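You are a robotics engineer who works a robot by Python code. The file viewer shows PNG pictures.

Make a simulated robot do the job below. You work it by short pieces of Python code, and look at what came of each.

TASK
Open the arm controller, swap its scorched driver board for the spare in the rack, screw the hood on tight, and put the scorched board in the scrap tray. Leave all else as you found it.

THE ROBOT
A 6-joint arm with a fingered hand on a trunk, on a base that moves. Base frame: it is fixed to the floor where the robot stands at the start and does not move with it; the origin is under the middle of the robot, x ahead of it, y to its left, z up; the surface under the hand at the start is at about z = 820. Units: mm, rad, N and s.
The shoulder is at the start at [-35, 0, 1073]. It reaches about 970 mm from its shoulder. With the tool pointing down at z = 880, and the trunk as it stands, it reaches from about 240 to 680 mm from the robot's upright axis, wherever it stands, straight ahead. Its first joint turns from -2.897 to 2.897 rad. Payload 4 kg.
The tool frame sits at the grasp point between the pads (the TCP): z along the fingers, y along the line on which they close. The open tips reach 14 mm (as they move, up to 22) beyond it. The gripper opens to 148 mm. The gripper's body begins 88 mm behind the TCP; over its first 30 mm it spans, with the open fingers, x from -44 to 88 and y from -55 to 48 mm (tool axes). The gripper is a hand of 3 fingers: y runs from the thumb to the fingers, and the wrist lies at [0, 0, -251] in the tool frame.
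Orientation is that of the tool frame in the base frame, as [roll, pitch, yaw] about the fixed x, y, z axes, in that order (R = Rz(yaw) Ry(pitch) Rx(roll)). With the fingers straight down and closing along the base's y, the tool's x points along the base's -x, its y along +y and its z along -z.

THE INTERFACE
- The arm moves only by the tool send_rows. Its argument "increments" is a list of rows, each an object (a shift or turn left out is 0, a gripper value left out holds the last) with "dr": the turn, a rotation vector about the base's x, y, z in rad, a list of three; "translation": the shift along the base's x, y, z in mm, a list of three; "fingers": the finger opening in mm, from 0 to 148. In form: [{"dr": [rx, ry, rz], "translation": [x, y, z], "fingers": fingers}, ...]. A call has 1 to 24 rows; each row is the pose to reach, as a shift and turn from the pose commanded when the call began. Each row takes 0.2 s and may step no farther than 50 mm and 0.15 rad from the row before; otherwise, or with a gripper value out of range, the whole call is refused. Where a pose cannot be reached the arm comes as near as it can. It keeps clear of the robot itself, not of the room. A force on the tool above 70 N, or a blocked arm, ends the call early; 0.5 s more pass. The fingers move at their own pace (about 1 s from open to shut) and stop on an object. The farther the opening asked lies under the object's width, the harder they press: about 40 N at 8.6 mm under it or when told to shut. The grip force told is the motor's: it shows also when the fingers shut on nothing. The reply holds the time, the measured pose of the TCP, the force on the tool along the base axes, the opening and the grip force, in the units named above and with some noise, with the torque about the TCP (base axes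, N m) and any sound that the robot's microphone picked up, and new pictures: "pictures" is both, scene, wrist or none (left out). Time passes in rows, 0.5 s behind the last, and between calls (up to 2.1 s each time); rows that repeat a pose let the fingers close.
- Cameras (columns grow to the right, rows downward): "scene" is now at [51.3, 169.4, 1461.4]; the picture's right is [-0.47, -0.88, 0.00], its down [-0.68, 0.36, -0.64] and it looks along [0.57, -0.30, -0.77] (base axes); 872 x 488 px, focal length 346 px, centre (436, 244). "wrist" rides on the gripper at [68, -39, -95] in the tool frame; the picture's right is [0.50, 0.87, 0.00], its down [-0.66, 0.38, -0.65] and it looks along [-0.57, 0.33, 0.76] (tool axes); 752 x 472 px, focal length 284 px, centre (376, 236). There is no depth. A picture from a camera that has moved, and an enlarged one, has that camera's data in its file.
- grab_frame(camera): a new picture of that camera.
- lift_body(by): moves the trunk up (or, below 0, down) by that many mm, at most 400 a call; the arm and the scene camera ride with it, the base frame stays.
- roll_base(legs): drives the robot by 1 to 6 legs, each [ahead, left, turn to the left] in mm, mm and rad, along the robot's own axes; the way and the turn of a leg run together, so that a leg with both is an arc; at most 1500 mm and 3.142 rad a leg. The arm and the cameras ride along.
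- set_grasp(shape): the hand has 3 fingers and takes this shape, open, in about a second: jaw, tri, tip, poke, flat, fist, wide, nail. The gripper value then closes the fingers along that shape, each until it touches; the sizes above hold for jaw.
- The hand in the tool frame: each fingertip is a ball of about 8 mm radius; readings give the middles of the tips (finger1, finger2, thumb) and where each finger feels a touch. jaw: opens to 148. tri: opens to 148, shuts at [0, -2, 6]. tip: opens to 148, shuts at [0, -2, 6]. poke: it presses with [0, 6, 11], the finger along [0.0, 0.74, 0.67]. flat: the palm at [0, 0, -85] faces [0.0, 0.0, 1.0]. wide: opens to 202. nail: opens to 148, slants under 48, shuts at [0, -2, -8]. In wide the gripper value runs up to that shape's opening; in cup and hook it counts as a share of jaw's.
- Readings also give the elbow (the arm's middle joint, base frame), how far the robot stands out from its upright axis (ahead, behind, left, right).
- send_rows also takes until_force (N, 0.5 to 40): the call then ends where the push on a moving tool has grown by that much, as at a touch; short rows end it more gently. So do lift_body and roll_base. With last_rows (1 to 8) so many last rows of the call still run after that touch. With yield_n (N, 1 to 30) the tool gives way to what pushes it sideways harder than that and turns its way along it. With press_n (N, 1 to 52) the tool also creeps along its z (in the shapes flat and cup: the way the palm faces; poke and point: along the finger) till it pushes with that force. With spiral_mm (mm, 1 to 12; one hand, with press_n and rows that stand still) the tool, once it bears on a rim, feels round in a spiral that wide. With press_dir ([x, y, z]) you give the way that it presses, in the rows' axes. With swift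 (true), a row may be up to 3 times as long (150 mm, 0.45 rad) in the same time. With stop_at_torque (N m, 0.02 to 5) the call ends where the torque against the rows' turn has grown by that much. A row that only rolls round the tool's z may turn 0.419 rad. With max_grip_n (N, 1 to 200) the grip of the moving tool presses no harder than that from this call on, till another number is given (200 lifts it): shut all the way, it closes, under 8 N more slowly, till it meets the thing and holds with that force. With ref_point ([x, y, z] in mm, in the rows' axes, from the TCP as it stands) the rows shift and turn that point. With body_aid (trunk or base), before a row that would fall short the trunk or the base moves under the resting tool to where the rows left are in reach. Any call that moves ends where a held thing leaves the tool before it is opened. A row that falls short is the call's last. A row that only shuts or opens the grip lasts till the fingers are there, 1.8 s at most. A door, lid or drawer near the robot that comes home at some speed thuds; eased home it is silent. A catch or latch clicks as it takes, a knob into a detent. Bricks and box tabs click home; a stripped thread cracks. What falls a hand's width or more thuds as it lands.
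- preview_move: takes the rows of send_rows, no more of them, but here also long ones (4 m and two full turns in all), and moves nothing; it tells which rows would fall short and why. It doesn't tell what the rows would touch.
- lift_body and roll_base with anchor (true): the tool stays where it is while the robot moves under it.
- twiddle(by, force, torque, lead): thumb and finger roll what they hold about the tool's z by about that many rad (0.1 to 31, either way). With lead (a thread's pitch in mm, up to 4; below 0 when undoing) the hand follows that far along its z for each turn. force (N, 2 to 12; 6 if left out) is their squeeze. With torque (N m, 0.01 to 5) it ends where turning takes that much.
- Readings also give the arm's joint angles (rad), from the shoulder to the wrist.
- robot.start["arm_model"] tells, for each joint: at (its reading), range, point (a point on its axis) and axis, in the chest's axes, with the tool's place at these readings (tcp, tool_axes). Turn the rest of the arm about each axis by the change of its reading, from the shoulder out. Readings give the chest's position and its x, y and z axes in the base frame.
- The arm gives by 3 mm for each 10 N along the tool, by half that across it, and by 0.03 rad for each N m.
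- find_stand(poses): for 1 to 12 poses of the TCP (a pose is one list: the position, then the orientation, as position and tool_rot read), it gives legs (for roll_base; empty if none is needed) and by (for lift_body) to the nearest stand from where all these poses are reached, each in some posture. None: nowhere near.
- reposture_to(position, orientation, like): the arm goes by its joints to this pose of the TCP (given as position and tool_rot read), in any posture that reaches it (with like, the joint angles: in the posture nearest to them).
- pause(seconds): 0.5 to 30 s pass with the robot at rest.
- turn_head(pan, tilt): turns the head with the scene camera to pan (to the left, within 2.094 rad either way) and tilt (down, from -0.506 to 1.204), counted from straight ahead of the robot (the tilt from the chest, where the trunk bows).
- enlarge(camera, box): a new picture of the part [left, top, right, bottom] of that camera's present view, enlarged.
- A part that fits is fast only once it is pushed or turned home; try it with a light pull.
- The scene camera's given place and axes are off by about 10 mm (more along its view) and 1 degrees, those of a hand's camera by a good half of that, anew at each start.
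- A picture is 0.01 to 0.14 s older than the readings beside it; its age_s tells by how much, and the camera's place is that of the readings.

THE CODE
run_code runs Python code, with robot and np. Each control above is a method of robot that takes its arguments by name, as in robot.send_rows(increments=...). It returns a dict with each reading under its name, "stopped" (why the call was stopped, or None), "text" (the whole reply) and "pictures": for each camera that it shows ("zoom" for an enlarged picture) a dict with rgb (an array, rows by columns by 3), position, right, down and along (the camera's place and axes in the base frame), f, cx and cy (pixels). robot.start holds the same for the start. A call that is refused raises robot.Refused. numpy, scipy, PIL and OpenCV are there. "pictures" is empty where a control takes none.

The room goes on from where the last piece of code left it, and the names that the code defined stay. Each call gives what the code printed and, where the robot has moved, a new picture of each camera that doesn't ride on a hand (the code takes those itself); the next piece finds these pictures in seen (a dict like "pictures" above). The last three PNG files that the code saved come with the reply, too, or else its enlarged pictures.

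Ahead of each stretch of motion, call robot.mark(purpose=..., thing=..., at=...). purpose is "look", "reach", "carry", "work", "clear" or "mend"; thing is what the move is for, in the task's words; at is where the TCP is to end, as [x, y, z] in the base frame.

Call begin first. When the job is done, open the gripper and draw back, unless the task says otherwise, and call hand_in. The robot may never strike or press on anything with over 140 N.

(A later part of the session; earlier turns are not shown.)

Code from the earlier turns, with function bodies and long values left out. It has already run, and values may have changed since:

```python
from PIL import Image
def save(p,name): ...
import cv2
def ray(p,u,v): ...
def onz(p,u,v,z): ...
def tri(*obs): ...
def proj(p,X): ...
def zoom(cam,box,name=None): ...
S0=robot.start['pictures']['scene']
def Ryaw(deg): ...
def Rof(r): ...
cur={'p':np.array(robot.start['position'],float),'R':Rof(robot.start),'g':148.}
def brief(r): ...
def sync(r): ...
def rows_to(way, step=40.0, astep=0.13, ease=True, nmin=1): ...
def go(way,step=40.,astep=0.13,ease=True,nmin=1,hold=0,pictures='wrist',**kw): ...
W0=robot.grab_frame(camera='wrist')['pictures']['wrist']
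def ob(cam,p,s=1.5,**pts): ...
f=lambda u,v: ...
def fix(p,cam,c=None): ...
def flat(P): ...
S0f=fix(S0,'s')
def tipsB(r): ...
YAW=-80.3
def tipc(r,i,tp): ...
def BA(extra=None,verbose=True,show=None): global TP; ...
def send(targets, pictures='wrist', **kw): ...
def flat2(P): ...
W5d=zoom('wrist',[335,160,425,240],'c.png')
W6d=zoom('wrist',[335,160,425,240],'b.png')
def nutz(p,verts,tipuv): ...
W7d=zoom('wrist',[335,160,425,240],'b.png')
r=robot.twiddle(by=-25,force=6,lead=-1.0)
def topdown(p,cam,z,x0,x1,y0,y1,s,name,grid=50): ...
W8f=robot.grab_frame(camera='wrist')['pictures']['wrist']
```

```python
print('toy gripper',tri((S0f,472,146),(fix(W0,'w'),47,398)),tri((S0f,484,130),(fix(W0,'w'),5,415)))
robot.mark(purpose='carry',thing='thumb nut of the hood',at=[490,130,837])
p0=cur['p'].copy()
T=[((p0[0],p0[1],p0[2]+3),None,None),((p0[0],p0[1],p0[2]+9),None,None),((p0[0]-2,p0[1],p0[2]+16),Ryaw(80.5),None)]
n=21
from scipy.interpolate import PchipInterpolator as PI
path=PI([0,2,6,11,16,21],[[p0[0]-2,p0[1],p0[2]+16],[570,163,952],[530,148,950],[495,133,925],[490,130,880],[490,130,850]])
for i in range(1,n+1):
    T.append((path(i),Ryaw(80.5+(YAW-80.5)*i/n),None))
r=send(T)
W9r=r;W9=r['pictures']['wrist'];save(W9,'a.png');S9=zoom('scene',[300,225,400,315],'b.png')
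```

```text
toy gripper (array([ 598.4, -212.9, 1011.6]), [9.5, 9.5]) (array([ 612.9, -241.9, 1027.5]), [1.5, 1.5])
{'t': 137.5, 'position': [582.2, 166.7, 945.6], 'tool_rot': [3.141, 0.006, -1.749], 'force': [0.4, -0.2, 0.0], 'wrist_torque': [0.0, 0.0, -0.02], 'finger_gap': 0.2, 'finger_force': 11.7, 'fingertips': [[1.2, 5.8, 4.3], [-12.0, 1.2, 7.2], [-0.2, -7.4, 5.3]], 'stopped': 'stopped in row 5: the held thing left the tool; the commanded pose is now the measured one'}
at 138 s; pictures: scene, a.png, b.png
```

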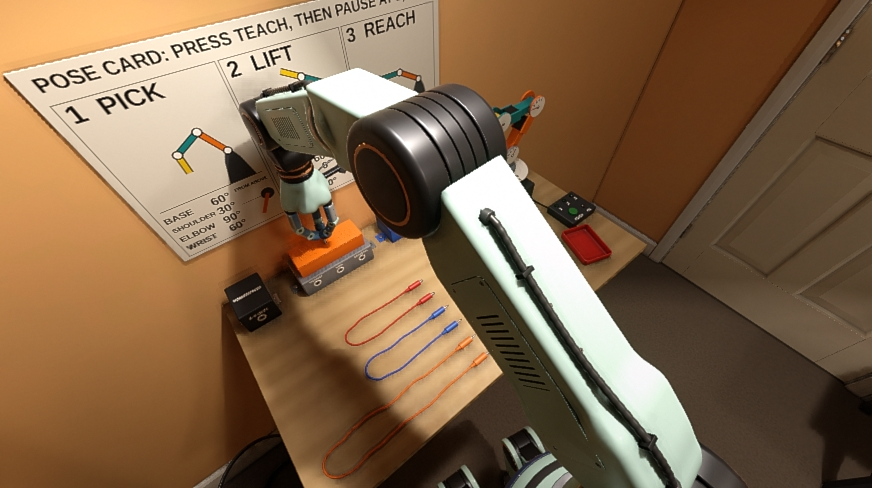

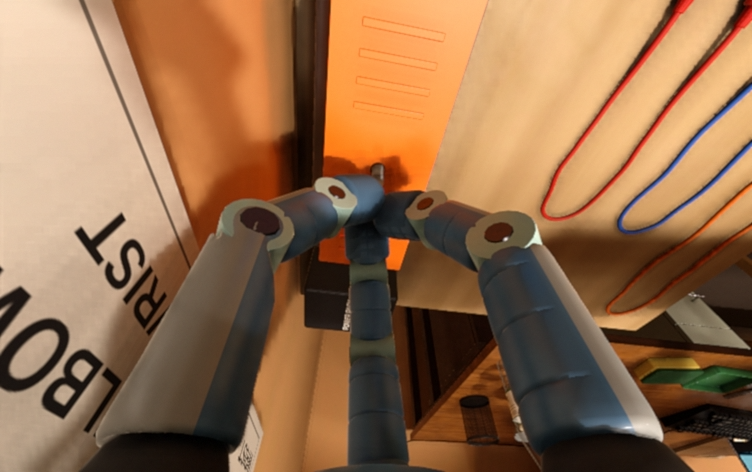

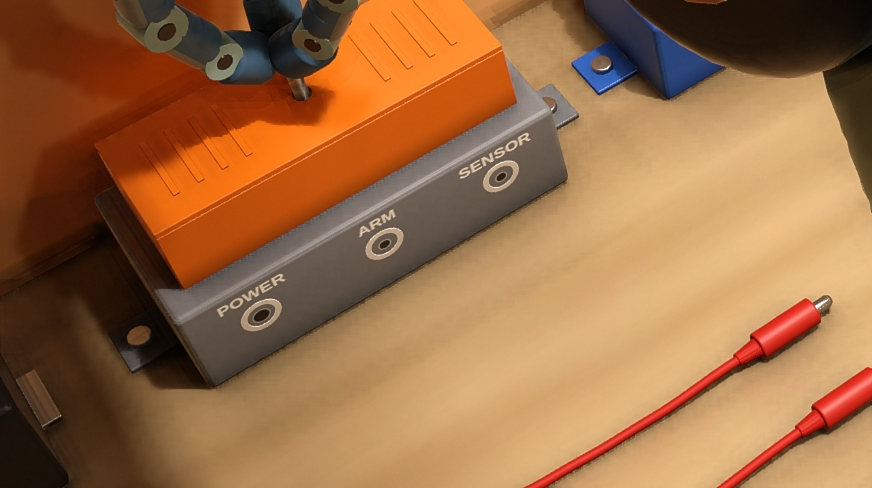

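```python
print(r['text'])
a=zoom('scene',[210,150,420,330],'a.png')
b=zoom('wrist',[230,0,480,200],'b.png')
c=zoom('wrist',[230,180,480,380],'c.png')
```

```text
t: 137.5
position: [582.2, 166.7, 945.6]
tool_rot: [3.141, 0.006, -1.749]
force: [0.4, -0.2, 0.0]
wrist_torque: [0.0, 0.0, -0.02]
finger_gap: 0.2
finger_force: 11.7
shape: tip
fingertips: [[1.2, 5.8, 4.3], [-12.0, 1.2, 7.2], [-0.2, -7.4, 5.3]]
joint angles: [-0.276, 0.674, 0.0, 1.129, -0.045, 1.173, -2.672]
elbow: [259.6, 70.3, 1295.3]
joints allow a turn about the tool's z of: [5.585, -0.349]
trunk travel left (down, up): [-225.0, 92.0]
robot x, y, heading: [-0.4, -0.4, -0.001]
stands out: [635.0, 302.0, 357.0, 260.0]
chest position: [-64.0, 0.5, 1077.9]
chest axes: [[0.9856, 0.0, -0.169], [0.0, 1.0, -0.0001], [0.169, 0.0001, 0.9856]]
head pan, tilt: [-0.489, 0.876]
heard: thud, thud
stopped in row 5: the held thing left the tool; the commanded pose is now the measured one
at 140 s; pictures: a.png, b.png, c.png
```

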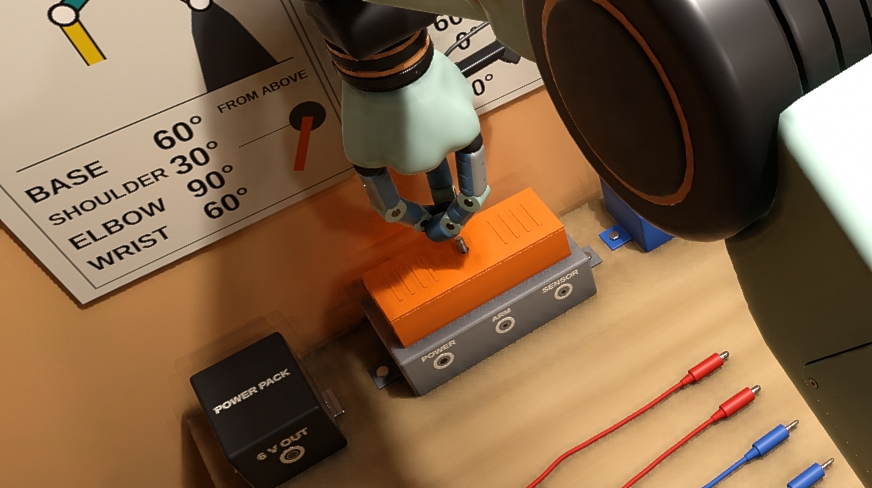

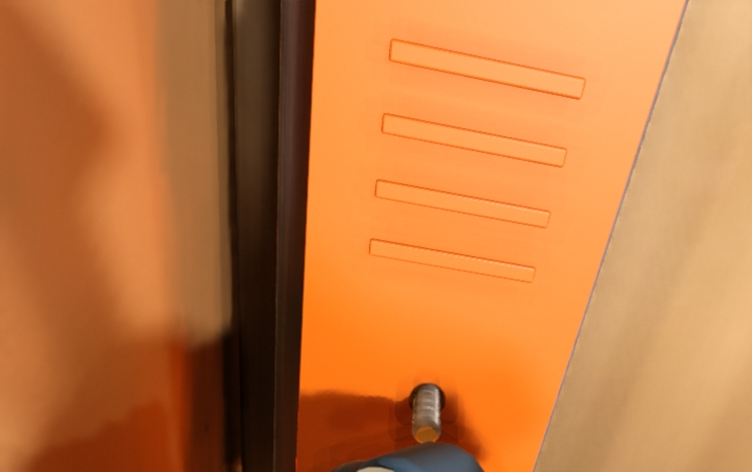

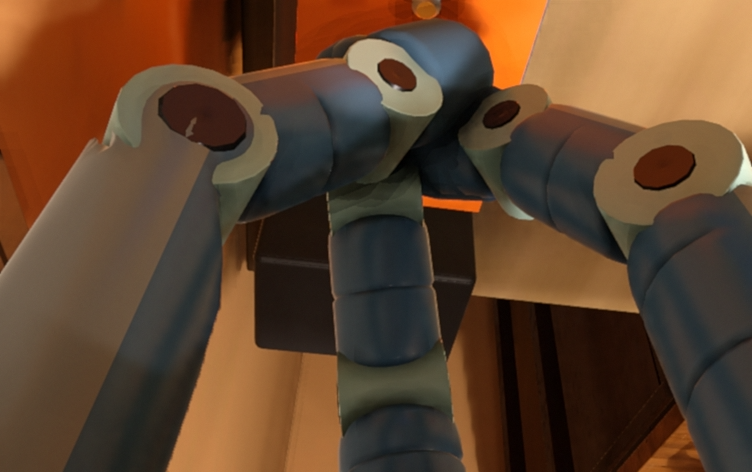

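```python
a=zoom('scene',[190,300,530,488],'a.png')
b=zoom('scene',[480,150,872,488],'b.png')
W10=robot.grab_frame(camera='wrist')['pictures']['wrist']
c=zoom('wrist',[376,0,752,330],'c.png')
```

```text
at 143 s; pictures: a.png, b.png, c.png
```

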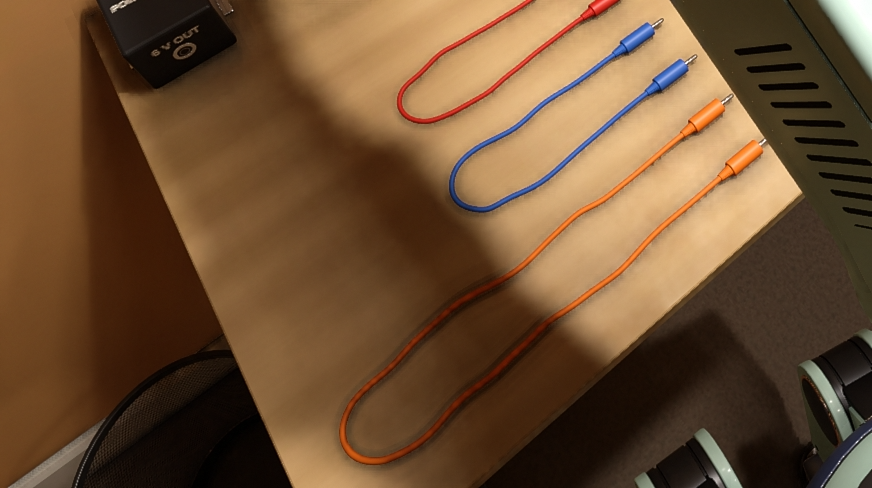

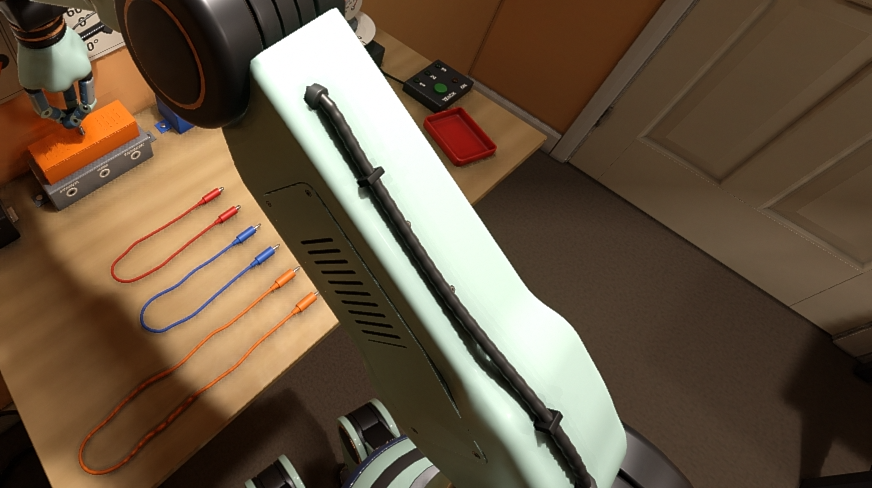

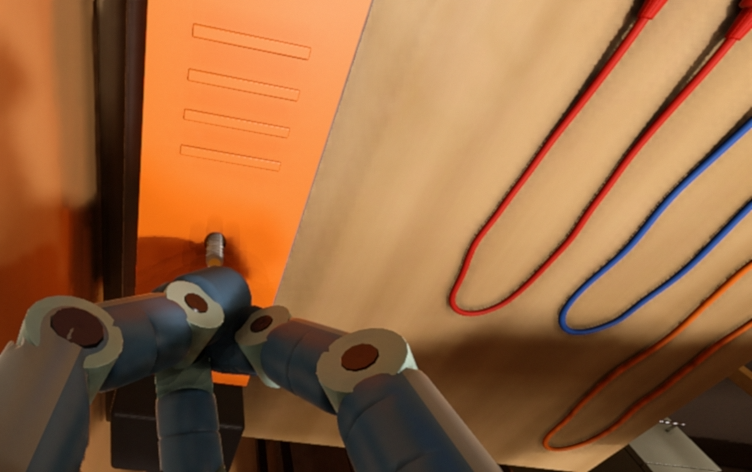

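```python
def bright(p,name,g=0.55):
    im=(255*(np.asarray(p['rgb'])/255.)**g).astype(np.uint8);Image.fromarray(im).save(name)
a=zoom('wrist',[220,60,400,330]);bright(a,'a.png')
b=zoom('scene',[215,235,325,335]);bright(b,'b.png')
Sn=robot.grab_frame(camera='scene')['pictures']['scene']
A=np.asarray(S0['rgb']).astype(np.uint8);B=np.asarray(Sn['rgb']).astype(np.uint8)
Image.fromarray(np.vstack([(255*(A/255.)**.6),(255*(B/255.)**.6)]).astype(np.uint8)).save('c.png')
```

```text
at 145 s; pictures: a.png, b.png, c.png
```

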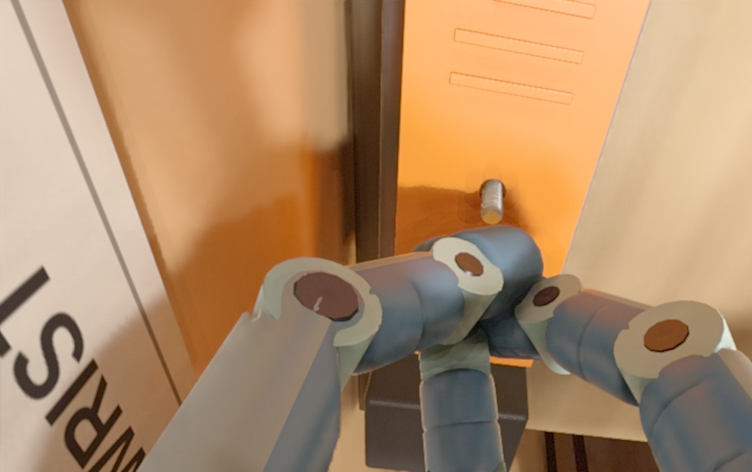

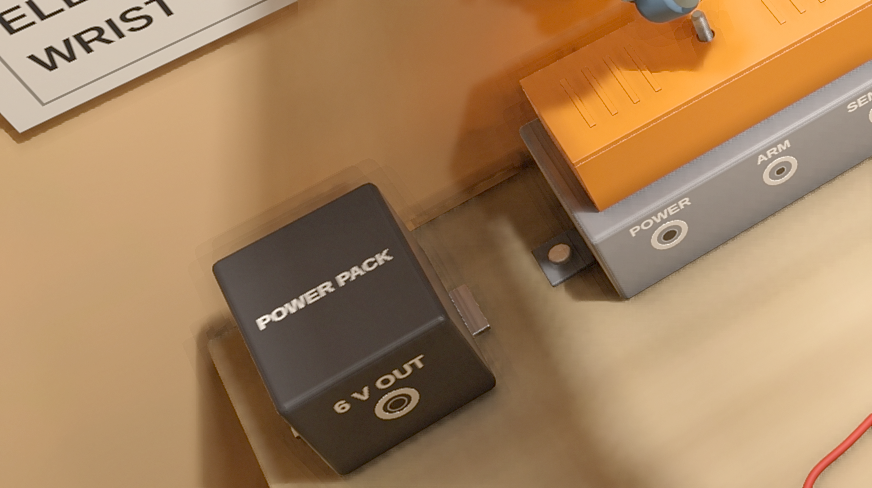

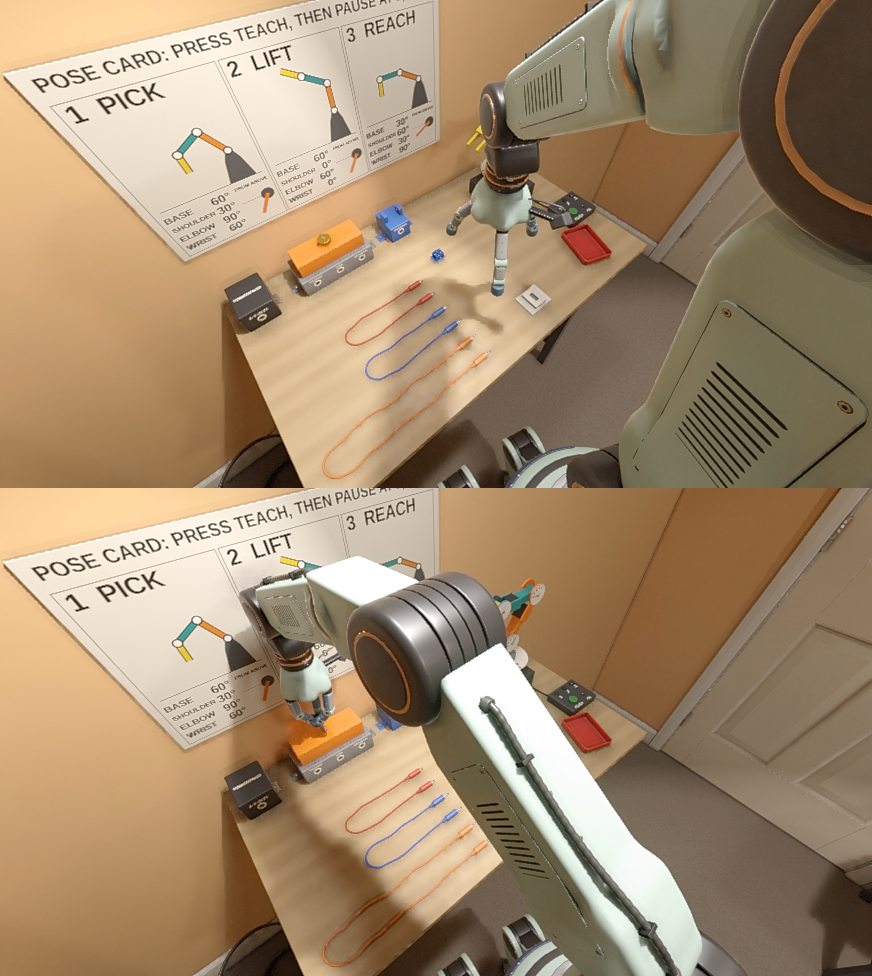

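```python
robot.mark(purpose='mend',thing='dropped thumb nut (find it)',at=[450,90,1010])
cur['g']=0.
r=go([((560,162,965),Ryaw(70),12),((450,90,1010),Ryaw(YAW),60)],astep=0.145)
print(r['text'])
W11r=r;W11=r['pictures']['wrist'];save(W11,'a.png')
```

```text
{'t': 149.8, 'position': [448.7, 90.5, 1010.0], 'tool_rot': [3.138, -0.002, 1.743], 'force': [-0.4, 0.6, 0.1], 'wrist_torque': [0.0, 0.02, -0.01], 'finger_gap': 58.7, 'finger_force': 0.0, 'fingertips': [[31.6, 18.7, 6.3], [-32.6, 19.1, 5.8], [-0.3, -37.5, 6.3]], 'stopped': None}
t: 149.8
position: [448.7, 90.5, 1010.0]
tool_rot: [3.138, -0.002, 1.743]
force: [-0.4, 0.6, 0.1]
wrist_torque: [0.0, 0.02, -0.01]
finger_gap: 58.7
finger_force: 0.0
shape: tip
fingertips: [[31.6, 18.7, 6.3], [-32.6, 19.1, 5.8], [-0.3, -37.5, 6.3]]
joint angles: [-0.197, 0.216, 0.0, 1.726, -0.033, 1.03, 0.042]
elbow: [141.1, 24.6, 1406.0]
joints allow a turn about the tool's z of: [2.967, -2.967]
trunk travel left (down, up): [-225.0, 92.0]
robot x, y, heading: [-0.5, -0.4, -0.001]
stands out: [503.0, 302.0, 357.0, 260.0]
chest position: [-63.4, -0.4, 1077.2]
chest axes: [[0.9857, 0.0, -0.1686], [0.0, 1.0, 0.0], [0.1686, 0.0, 0.9857]]
head pan, tilt: [-0.489, 0.876]
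at 150 s; pictures: scene, a.png
```

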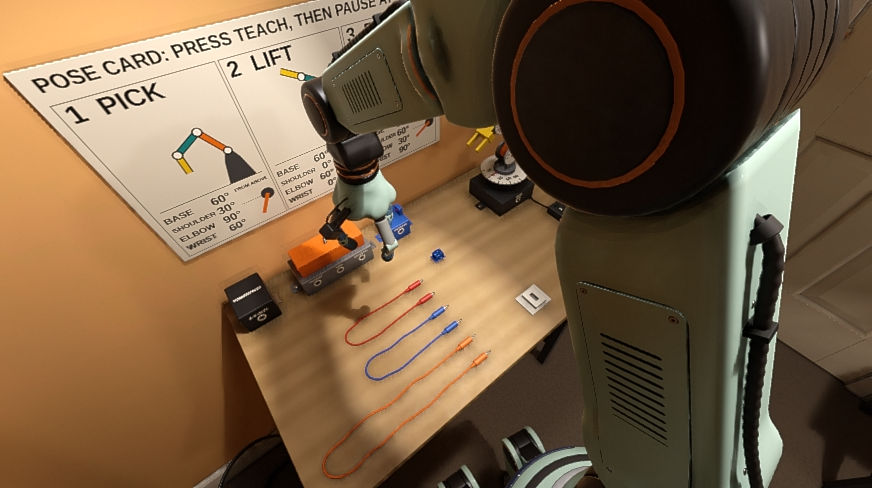

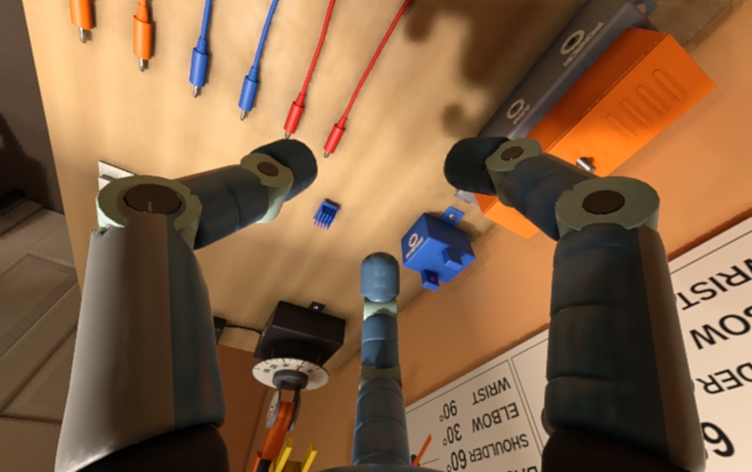

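```python
a=zoom('scene',[380,320,620,488]);bright(a,'a.png')
robot.mark(purpose='mend',thing='dropped thumb nut (find it)',at=[450,90,1010])
r=robot.turn_head(pan=0.75,tilt=1.15);print(r['text']);H1=r['pictures']['scene'];bright(H1,'b.png')
```

```text
t: 151.6
position: [448.7, 90.6, 1009.9]
tool_rot: [3.14, -0.004, 1.743]
force: [0.5, -0.4, -0.4]
wrist_torque: [0.0, -0.01, 0.03]
finger_gap: 58.7
finger_force: 0.0
shape: tip
fingertips: [[31.6, 18.7, 6.3], [-32.6, 19.1, 5.8], [-0.3, -37.5, 6.3]]
joint angles: [-0.197, 0.216, 0.0, 1.726, -0.033, 1.031, 0.04]
elbow: [141.1, 24.6, 1406.0]
trunk travel left (down, up): [-225.0, 92.0]
robot x, y, heading: [-0.5, -0.4, -0.001]
stands out: [503.0, 302.0, 402.0, 260.0]
chest position: [-63.4, -0.4, 1077.2]
chest axes: [[0.9857, 0.0, -0.1686], [0.0, 1.0, 0.0], [0.1686, 0.0, 0.9857]]
head pan, tilt: [0.749, 1.148]
at 152 s; pictures: scene, a.png, b.png
```

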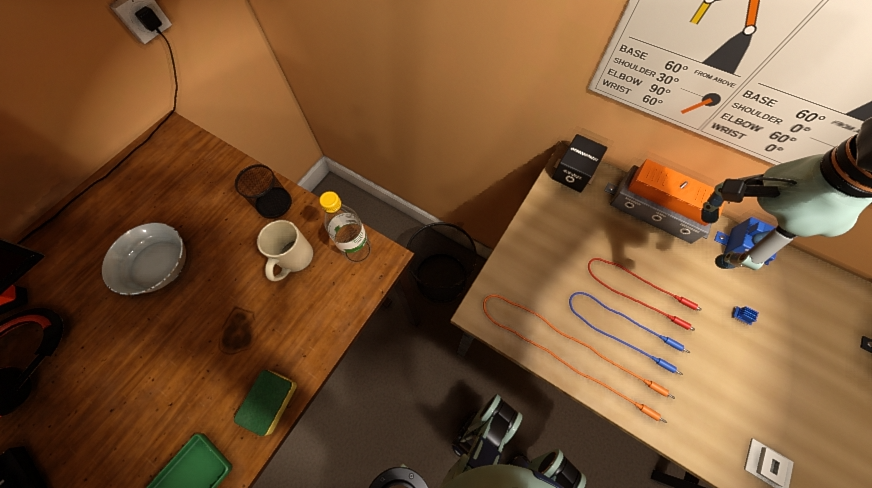

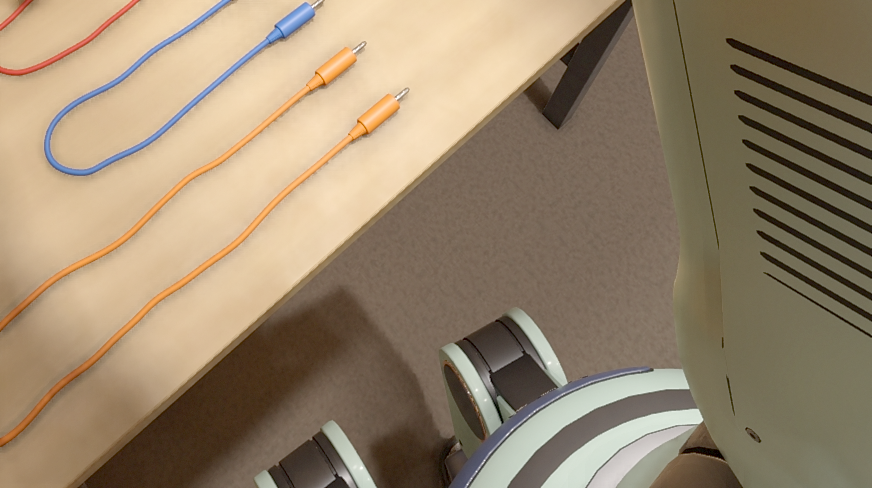

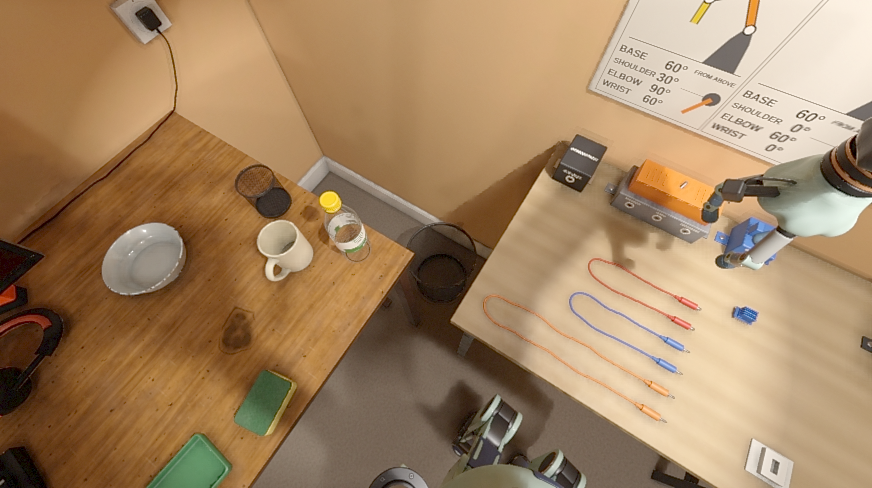

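```python
a=zoom('scene',[280,150,520,340]);bright(a,'a.png',0.45)
b=zoom('scene',[240,300,620,488]);bright(b,'b.png',0.45)
c=zoom('scene',[530,110,800,280]);bright(c,'c.png',0.7)
```

```text
at 152 s; pictures: a.png, b.png, c.png
```

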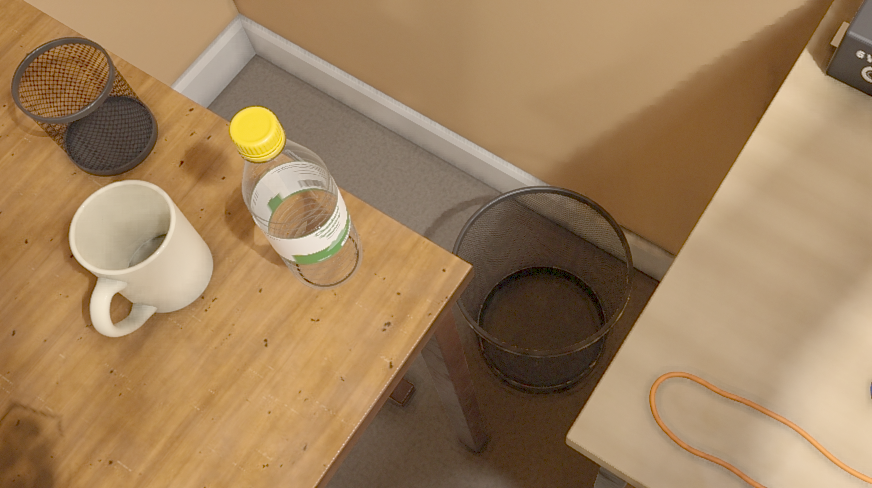

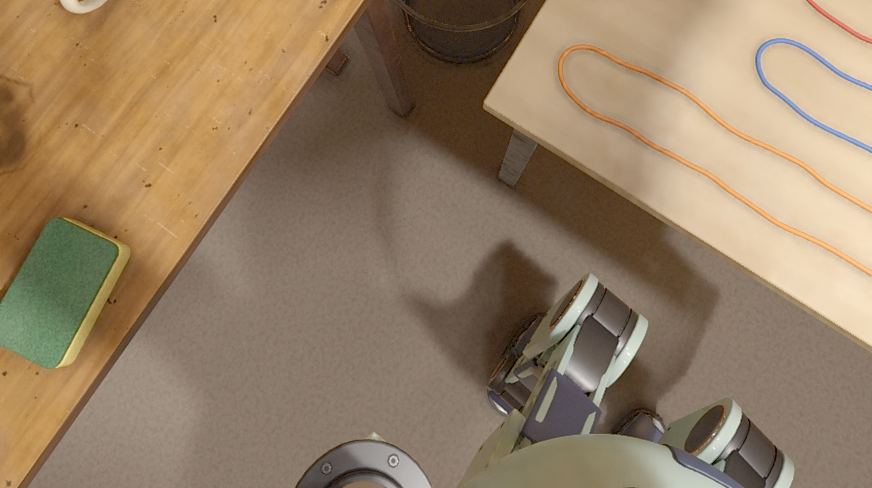

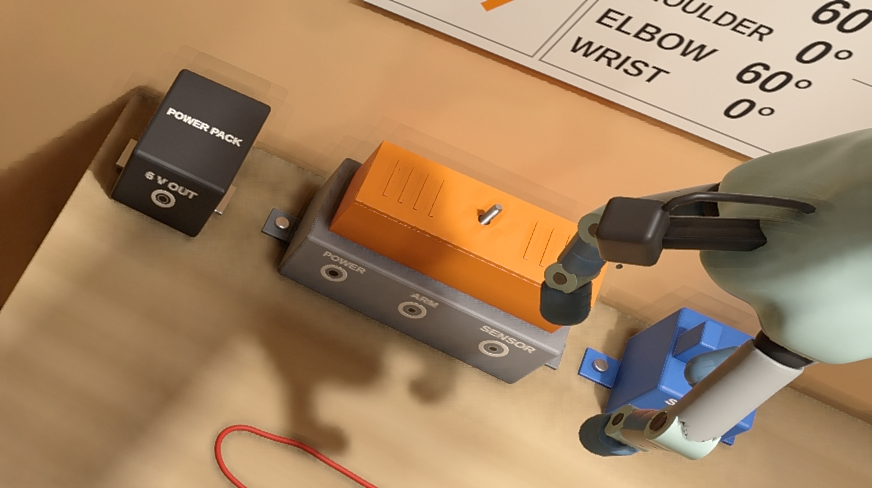

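```python
a=topdown(S0,'s',817,170,480,-60,330,2,None);b=topdown(Sn,'s',817,170,480,-60,330,2,None)
Image.fromarray(np.hstack([a,b])).save('a.png')
a=topdown(W8f,'w',817,270,480,60,260,3,None);b=topdown(W10,'w',817,270,480,60,260,3,None)
Image.fromarray(np.hstack([a,b])).save('b.png')
A=np.asarray(S0['rgb']).astype(float);B=np.asarray(Sn['rgb']).astype(float)
hp=lambda X:X/(cv2.GaussianBlur(X,(0,0),6)+5)
D=np.abs(hp(A)-hp(B)).sum(-1)
Image.fromarray(np.clip(D*250,0,255).astype(np.uint8)[200:488,200:560]).resize((1080,864)).save('c.png')
```

```text
at 152 s; pictures: a.png, b.png, c.png
```

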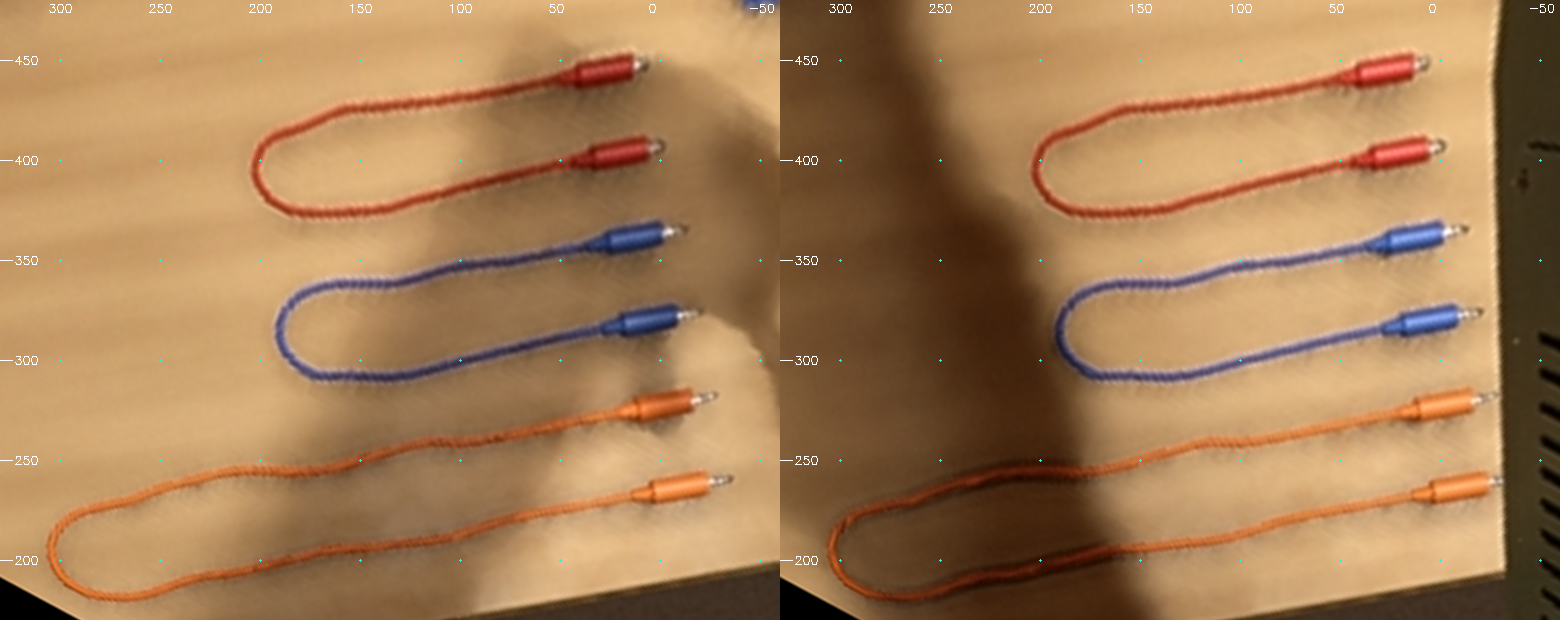

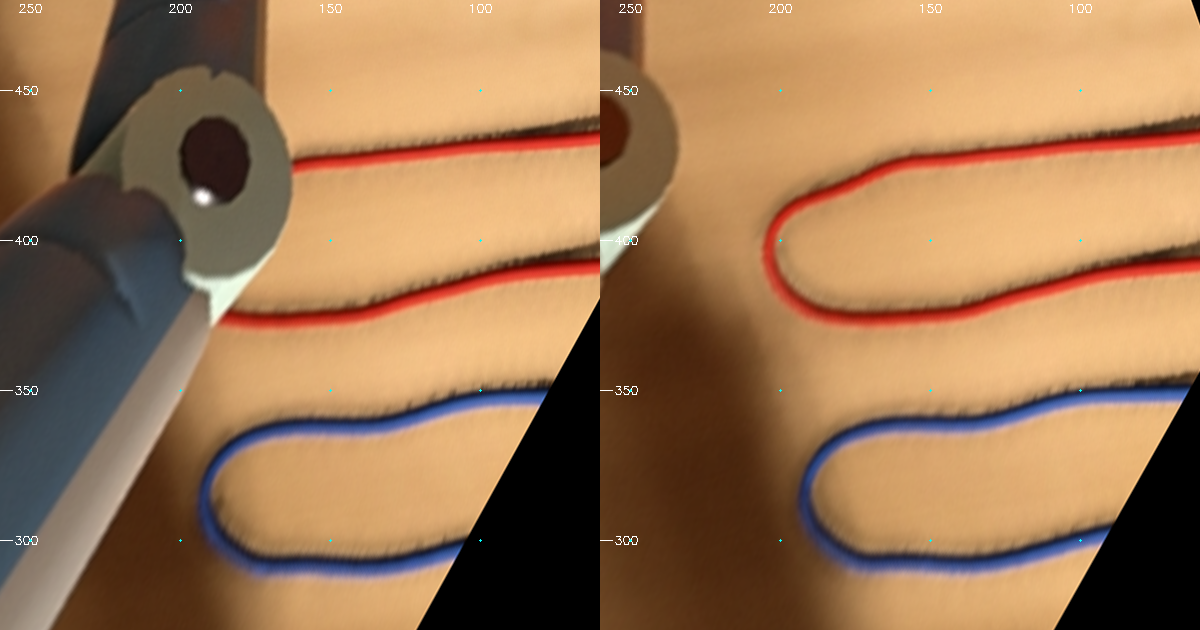

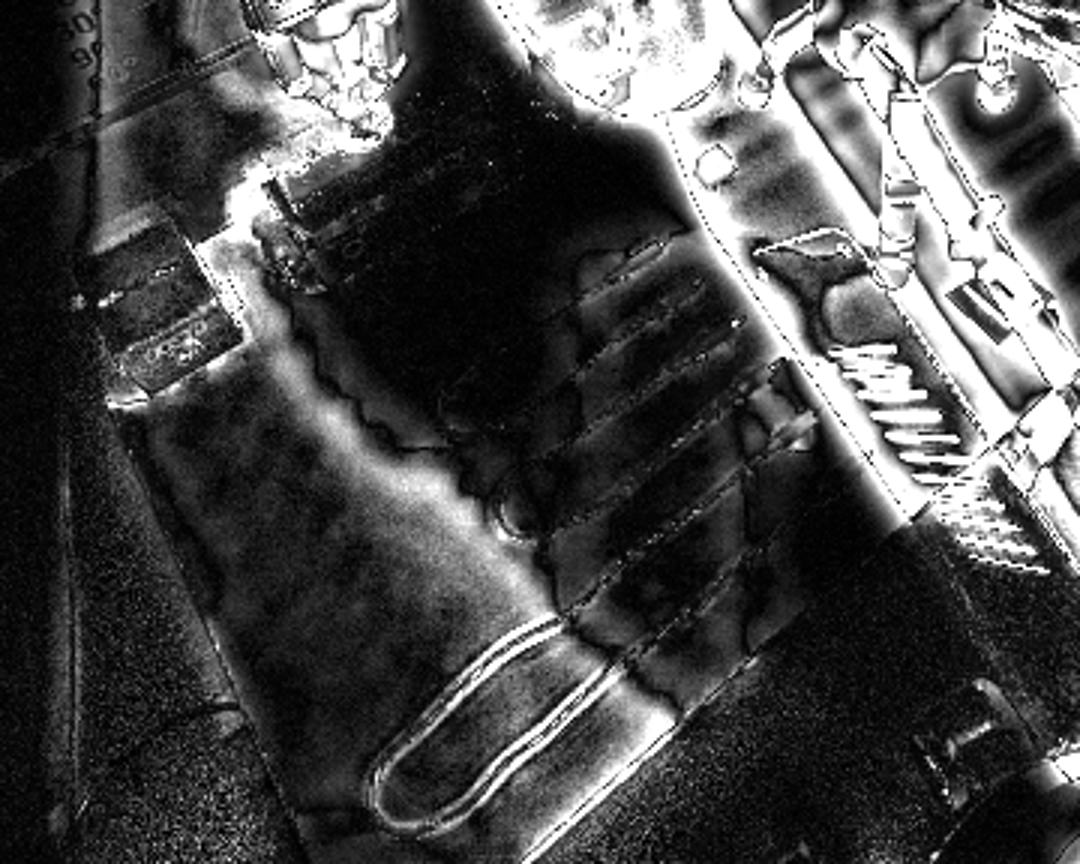

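```python
a=zoom('wrist',[220,170,540,400]);bright(a,'a.png',0.7)
b=zoom('wrist',[0,0,240,300]);bright(b,'b.png',0.5)
r=robot.turn_head(pan=-1.0,tilt=1.1);H2=r['pictures']['scene'];bright(H2,'c.png')
```

```text
at 154 s; pictures: scene, a.png, b.png, c.png
```

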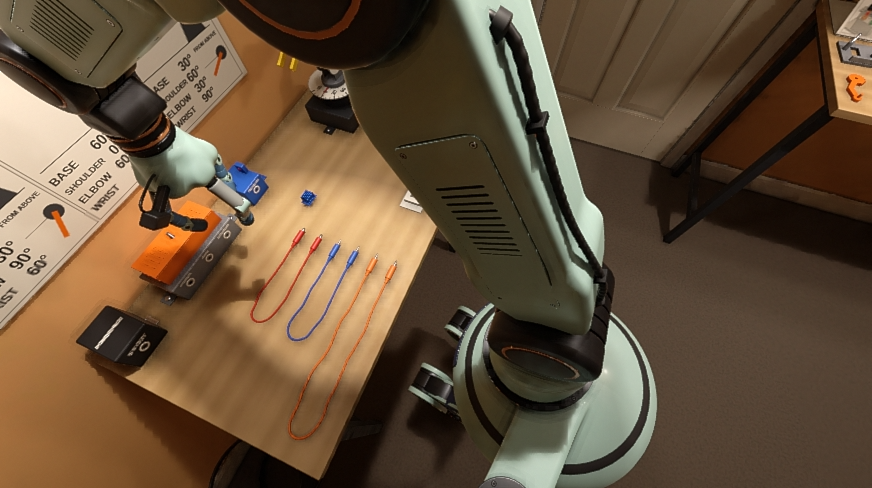

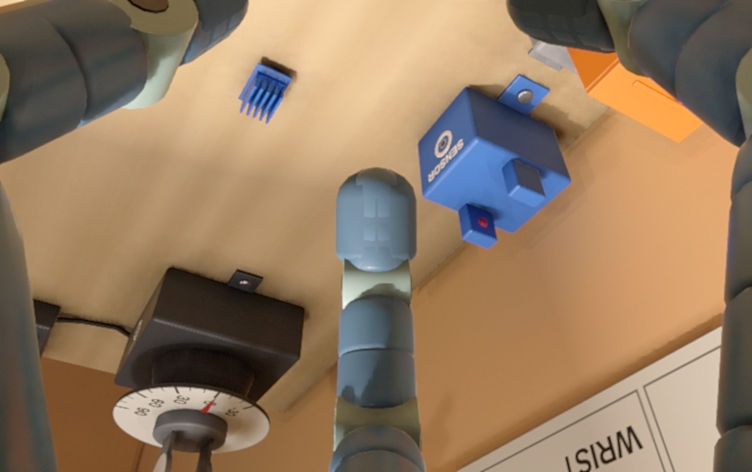

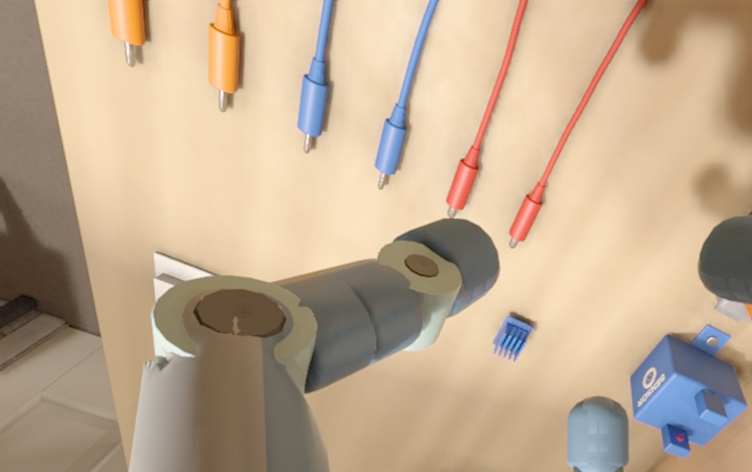

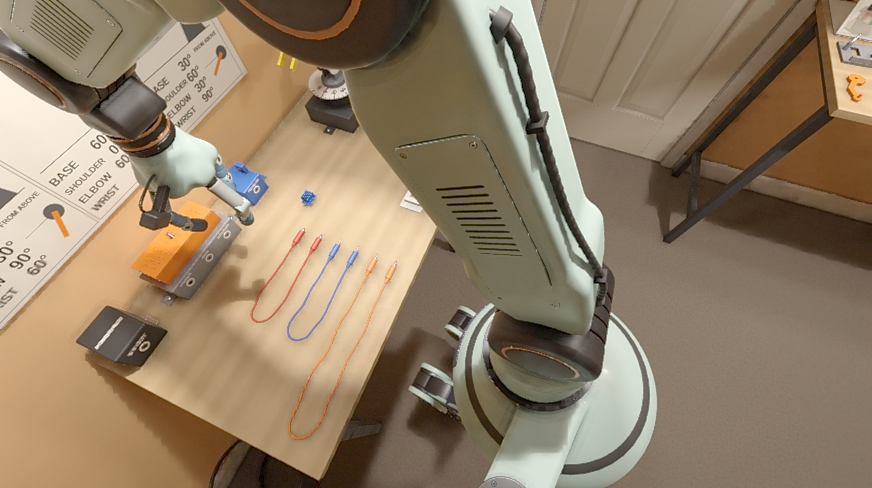

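```python
a=zoom('scene',[300,230,720,488]);bright(a,'a.png',0.5)
b=zoom('scene',[560,120,872,488]);bright(b,'b.png',0.5)
r=robot.turn_head(pan=2.05,tilt=1.15);H3=r['pictures']['scene'];bright(H3,'c.png')
```

```text
at 157 s; pictures: scene, a.png, b.png, c.png
```

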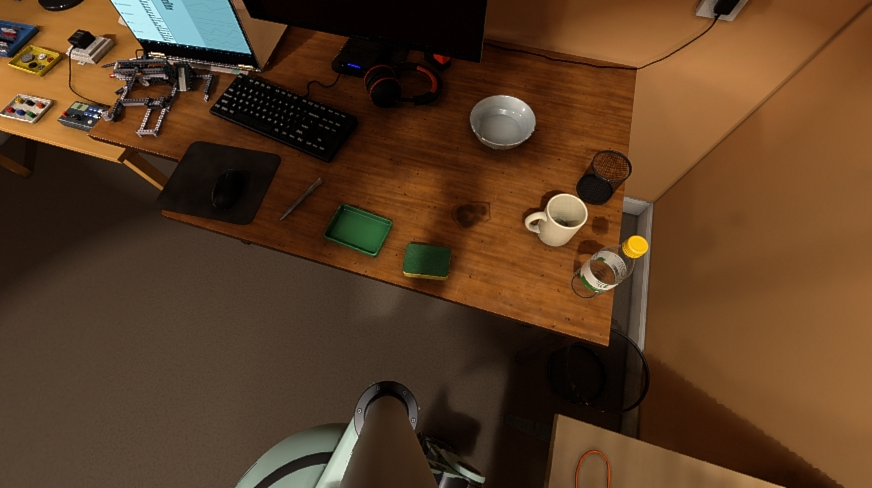

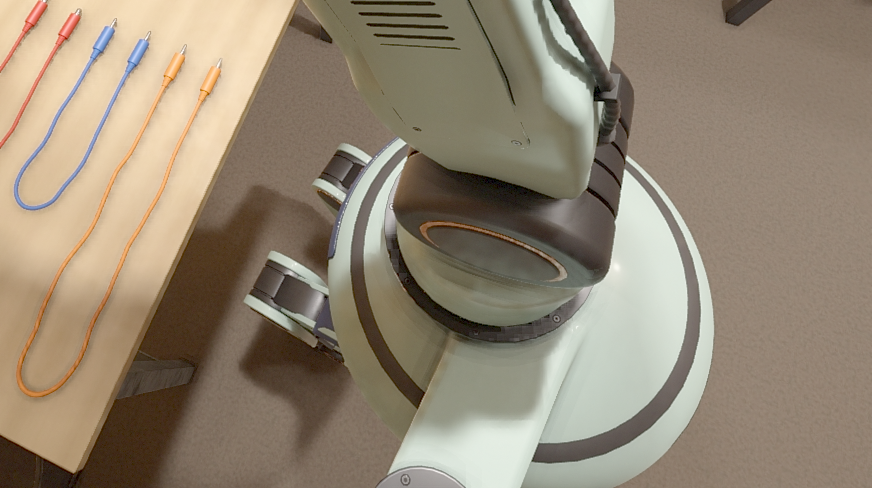

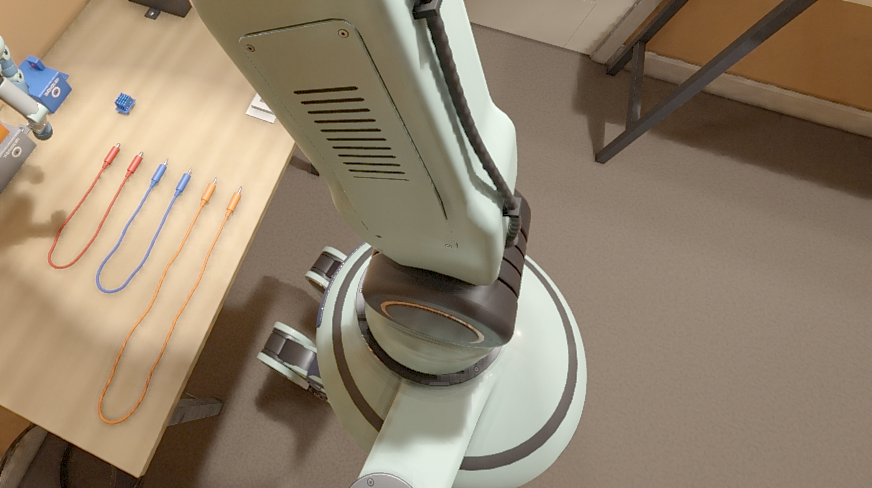

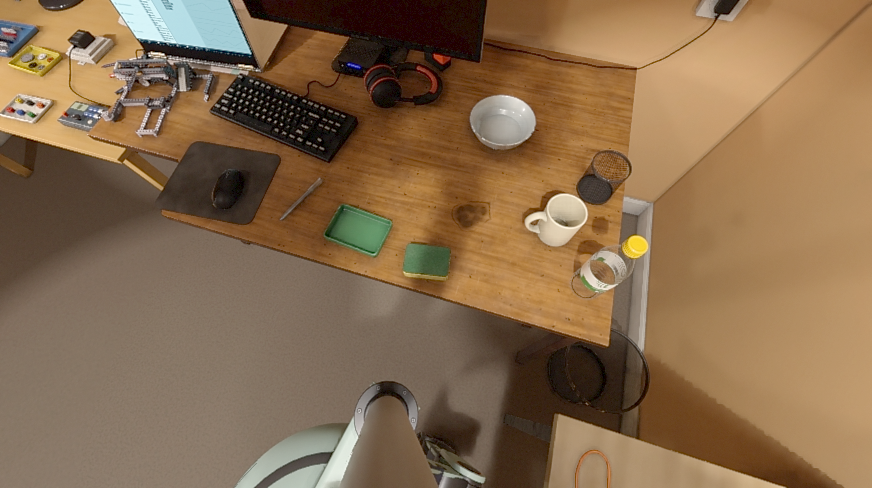

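```python
a=topdown(W10,'w',815,520,700,40,420,2.5,None);b=topdown(W11,'w',815,520,720,-300,330,1.5,None)
Image.fromarray((255*(a/255.)**.5).astype(np.uint8)).save('a.png');Image.fromarray((255*(b/255.)**.6).astype(np.uint8)).save('b.png')
c=zoom('scene',[480,290,700,488]);bright(c,'c.png',0.4)
```

```text
at 157 s; pictures: a.png, b.png, c.png
```

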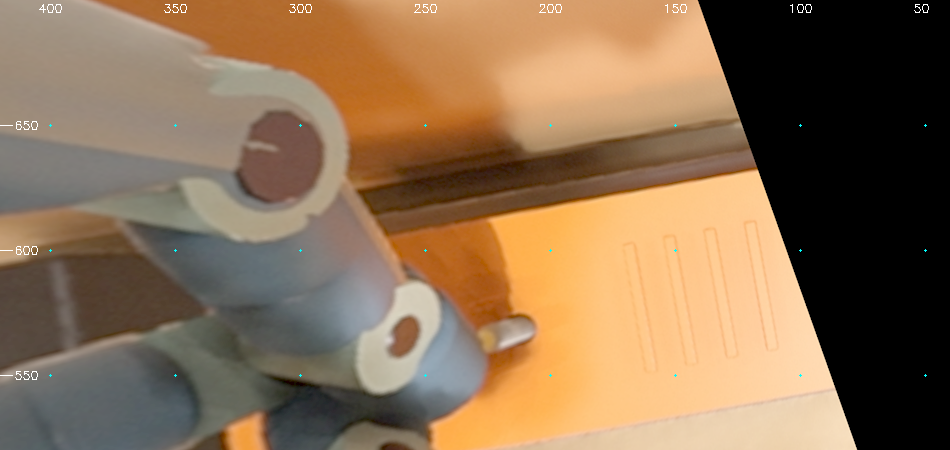

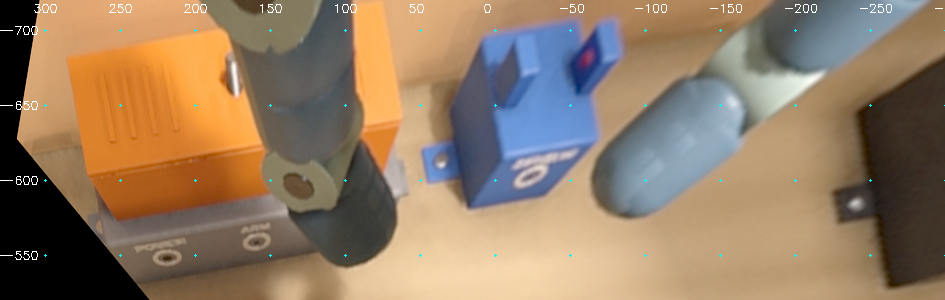

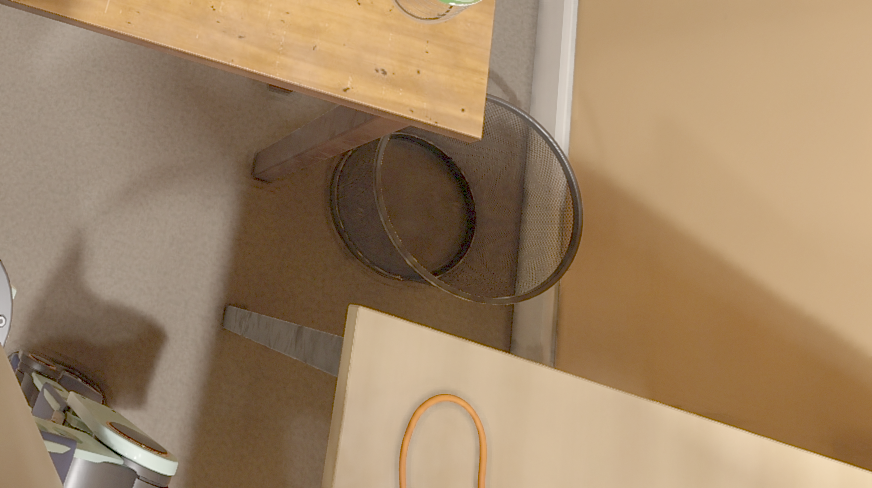

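```python
robot.mark(purpose='mend',thing='dropped thumb nut (find it)',at=[590,5,1060])
r=robot.turn_head(pan=-0.3,tilt=0.876)
way=[((540,30,1050),Ryaw(40),90),((590,5,1060),Ryaw(70),100)]
print(robot.preview_move(increments=rows_to(way,astep=0.14)[0])['text'])
r=go(way,astep=0.14)
W12r=r;W12=r['pictures']['wrist'];bright(W12,'a.png',0.7)
b=zoom('wrist',[250,0,450,200]);bright(b,'b.png',0.55)
c=zoom('wrist',[270,170,430,330]);bright(c,'c.png',0.55)
```

```text
every row is in reach
fingertips at the last pose, as now bent (base frame): [[560.0, -19.0, 1054.0], [582.0, 42.0, 1054.0], [624.0, -8.0, 1054.0]]
{'t': 164.1, 'position': [587.8, 5.6, 1059.2], 'tool_rot': [3.139, 0.0, -1.92], 'force': [-0.1, -0.3, 0.1], 'wrist_torque': [0.01, -0.01, 0.02], 'finger_gap': 99.1, 'finger_force': 0.1, 'fingertips': [[50.2, 28.9, 6.3], [-49.6, 28.8, 6.4], [-0.5, -58.0, 6.6]], 'stopped': None}
at 164 s; pictures: scene, a.png, b.png, c.png
```

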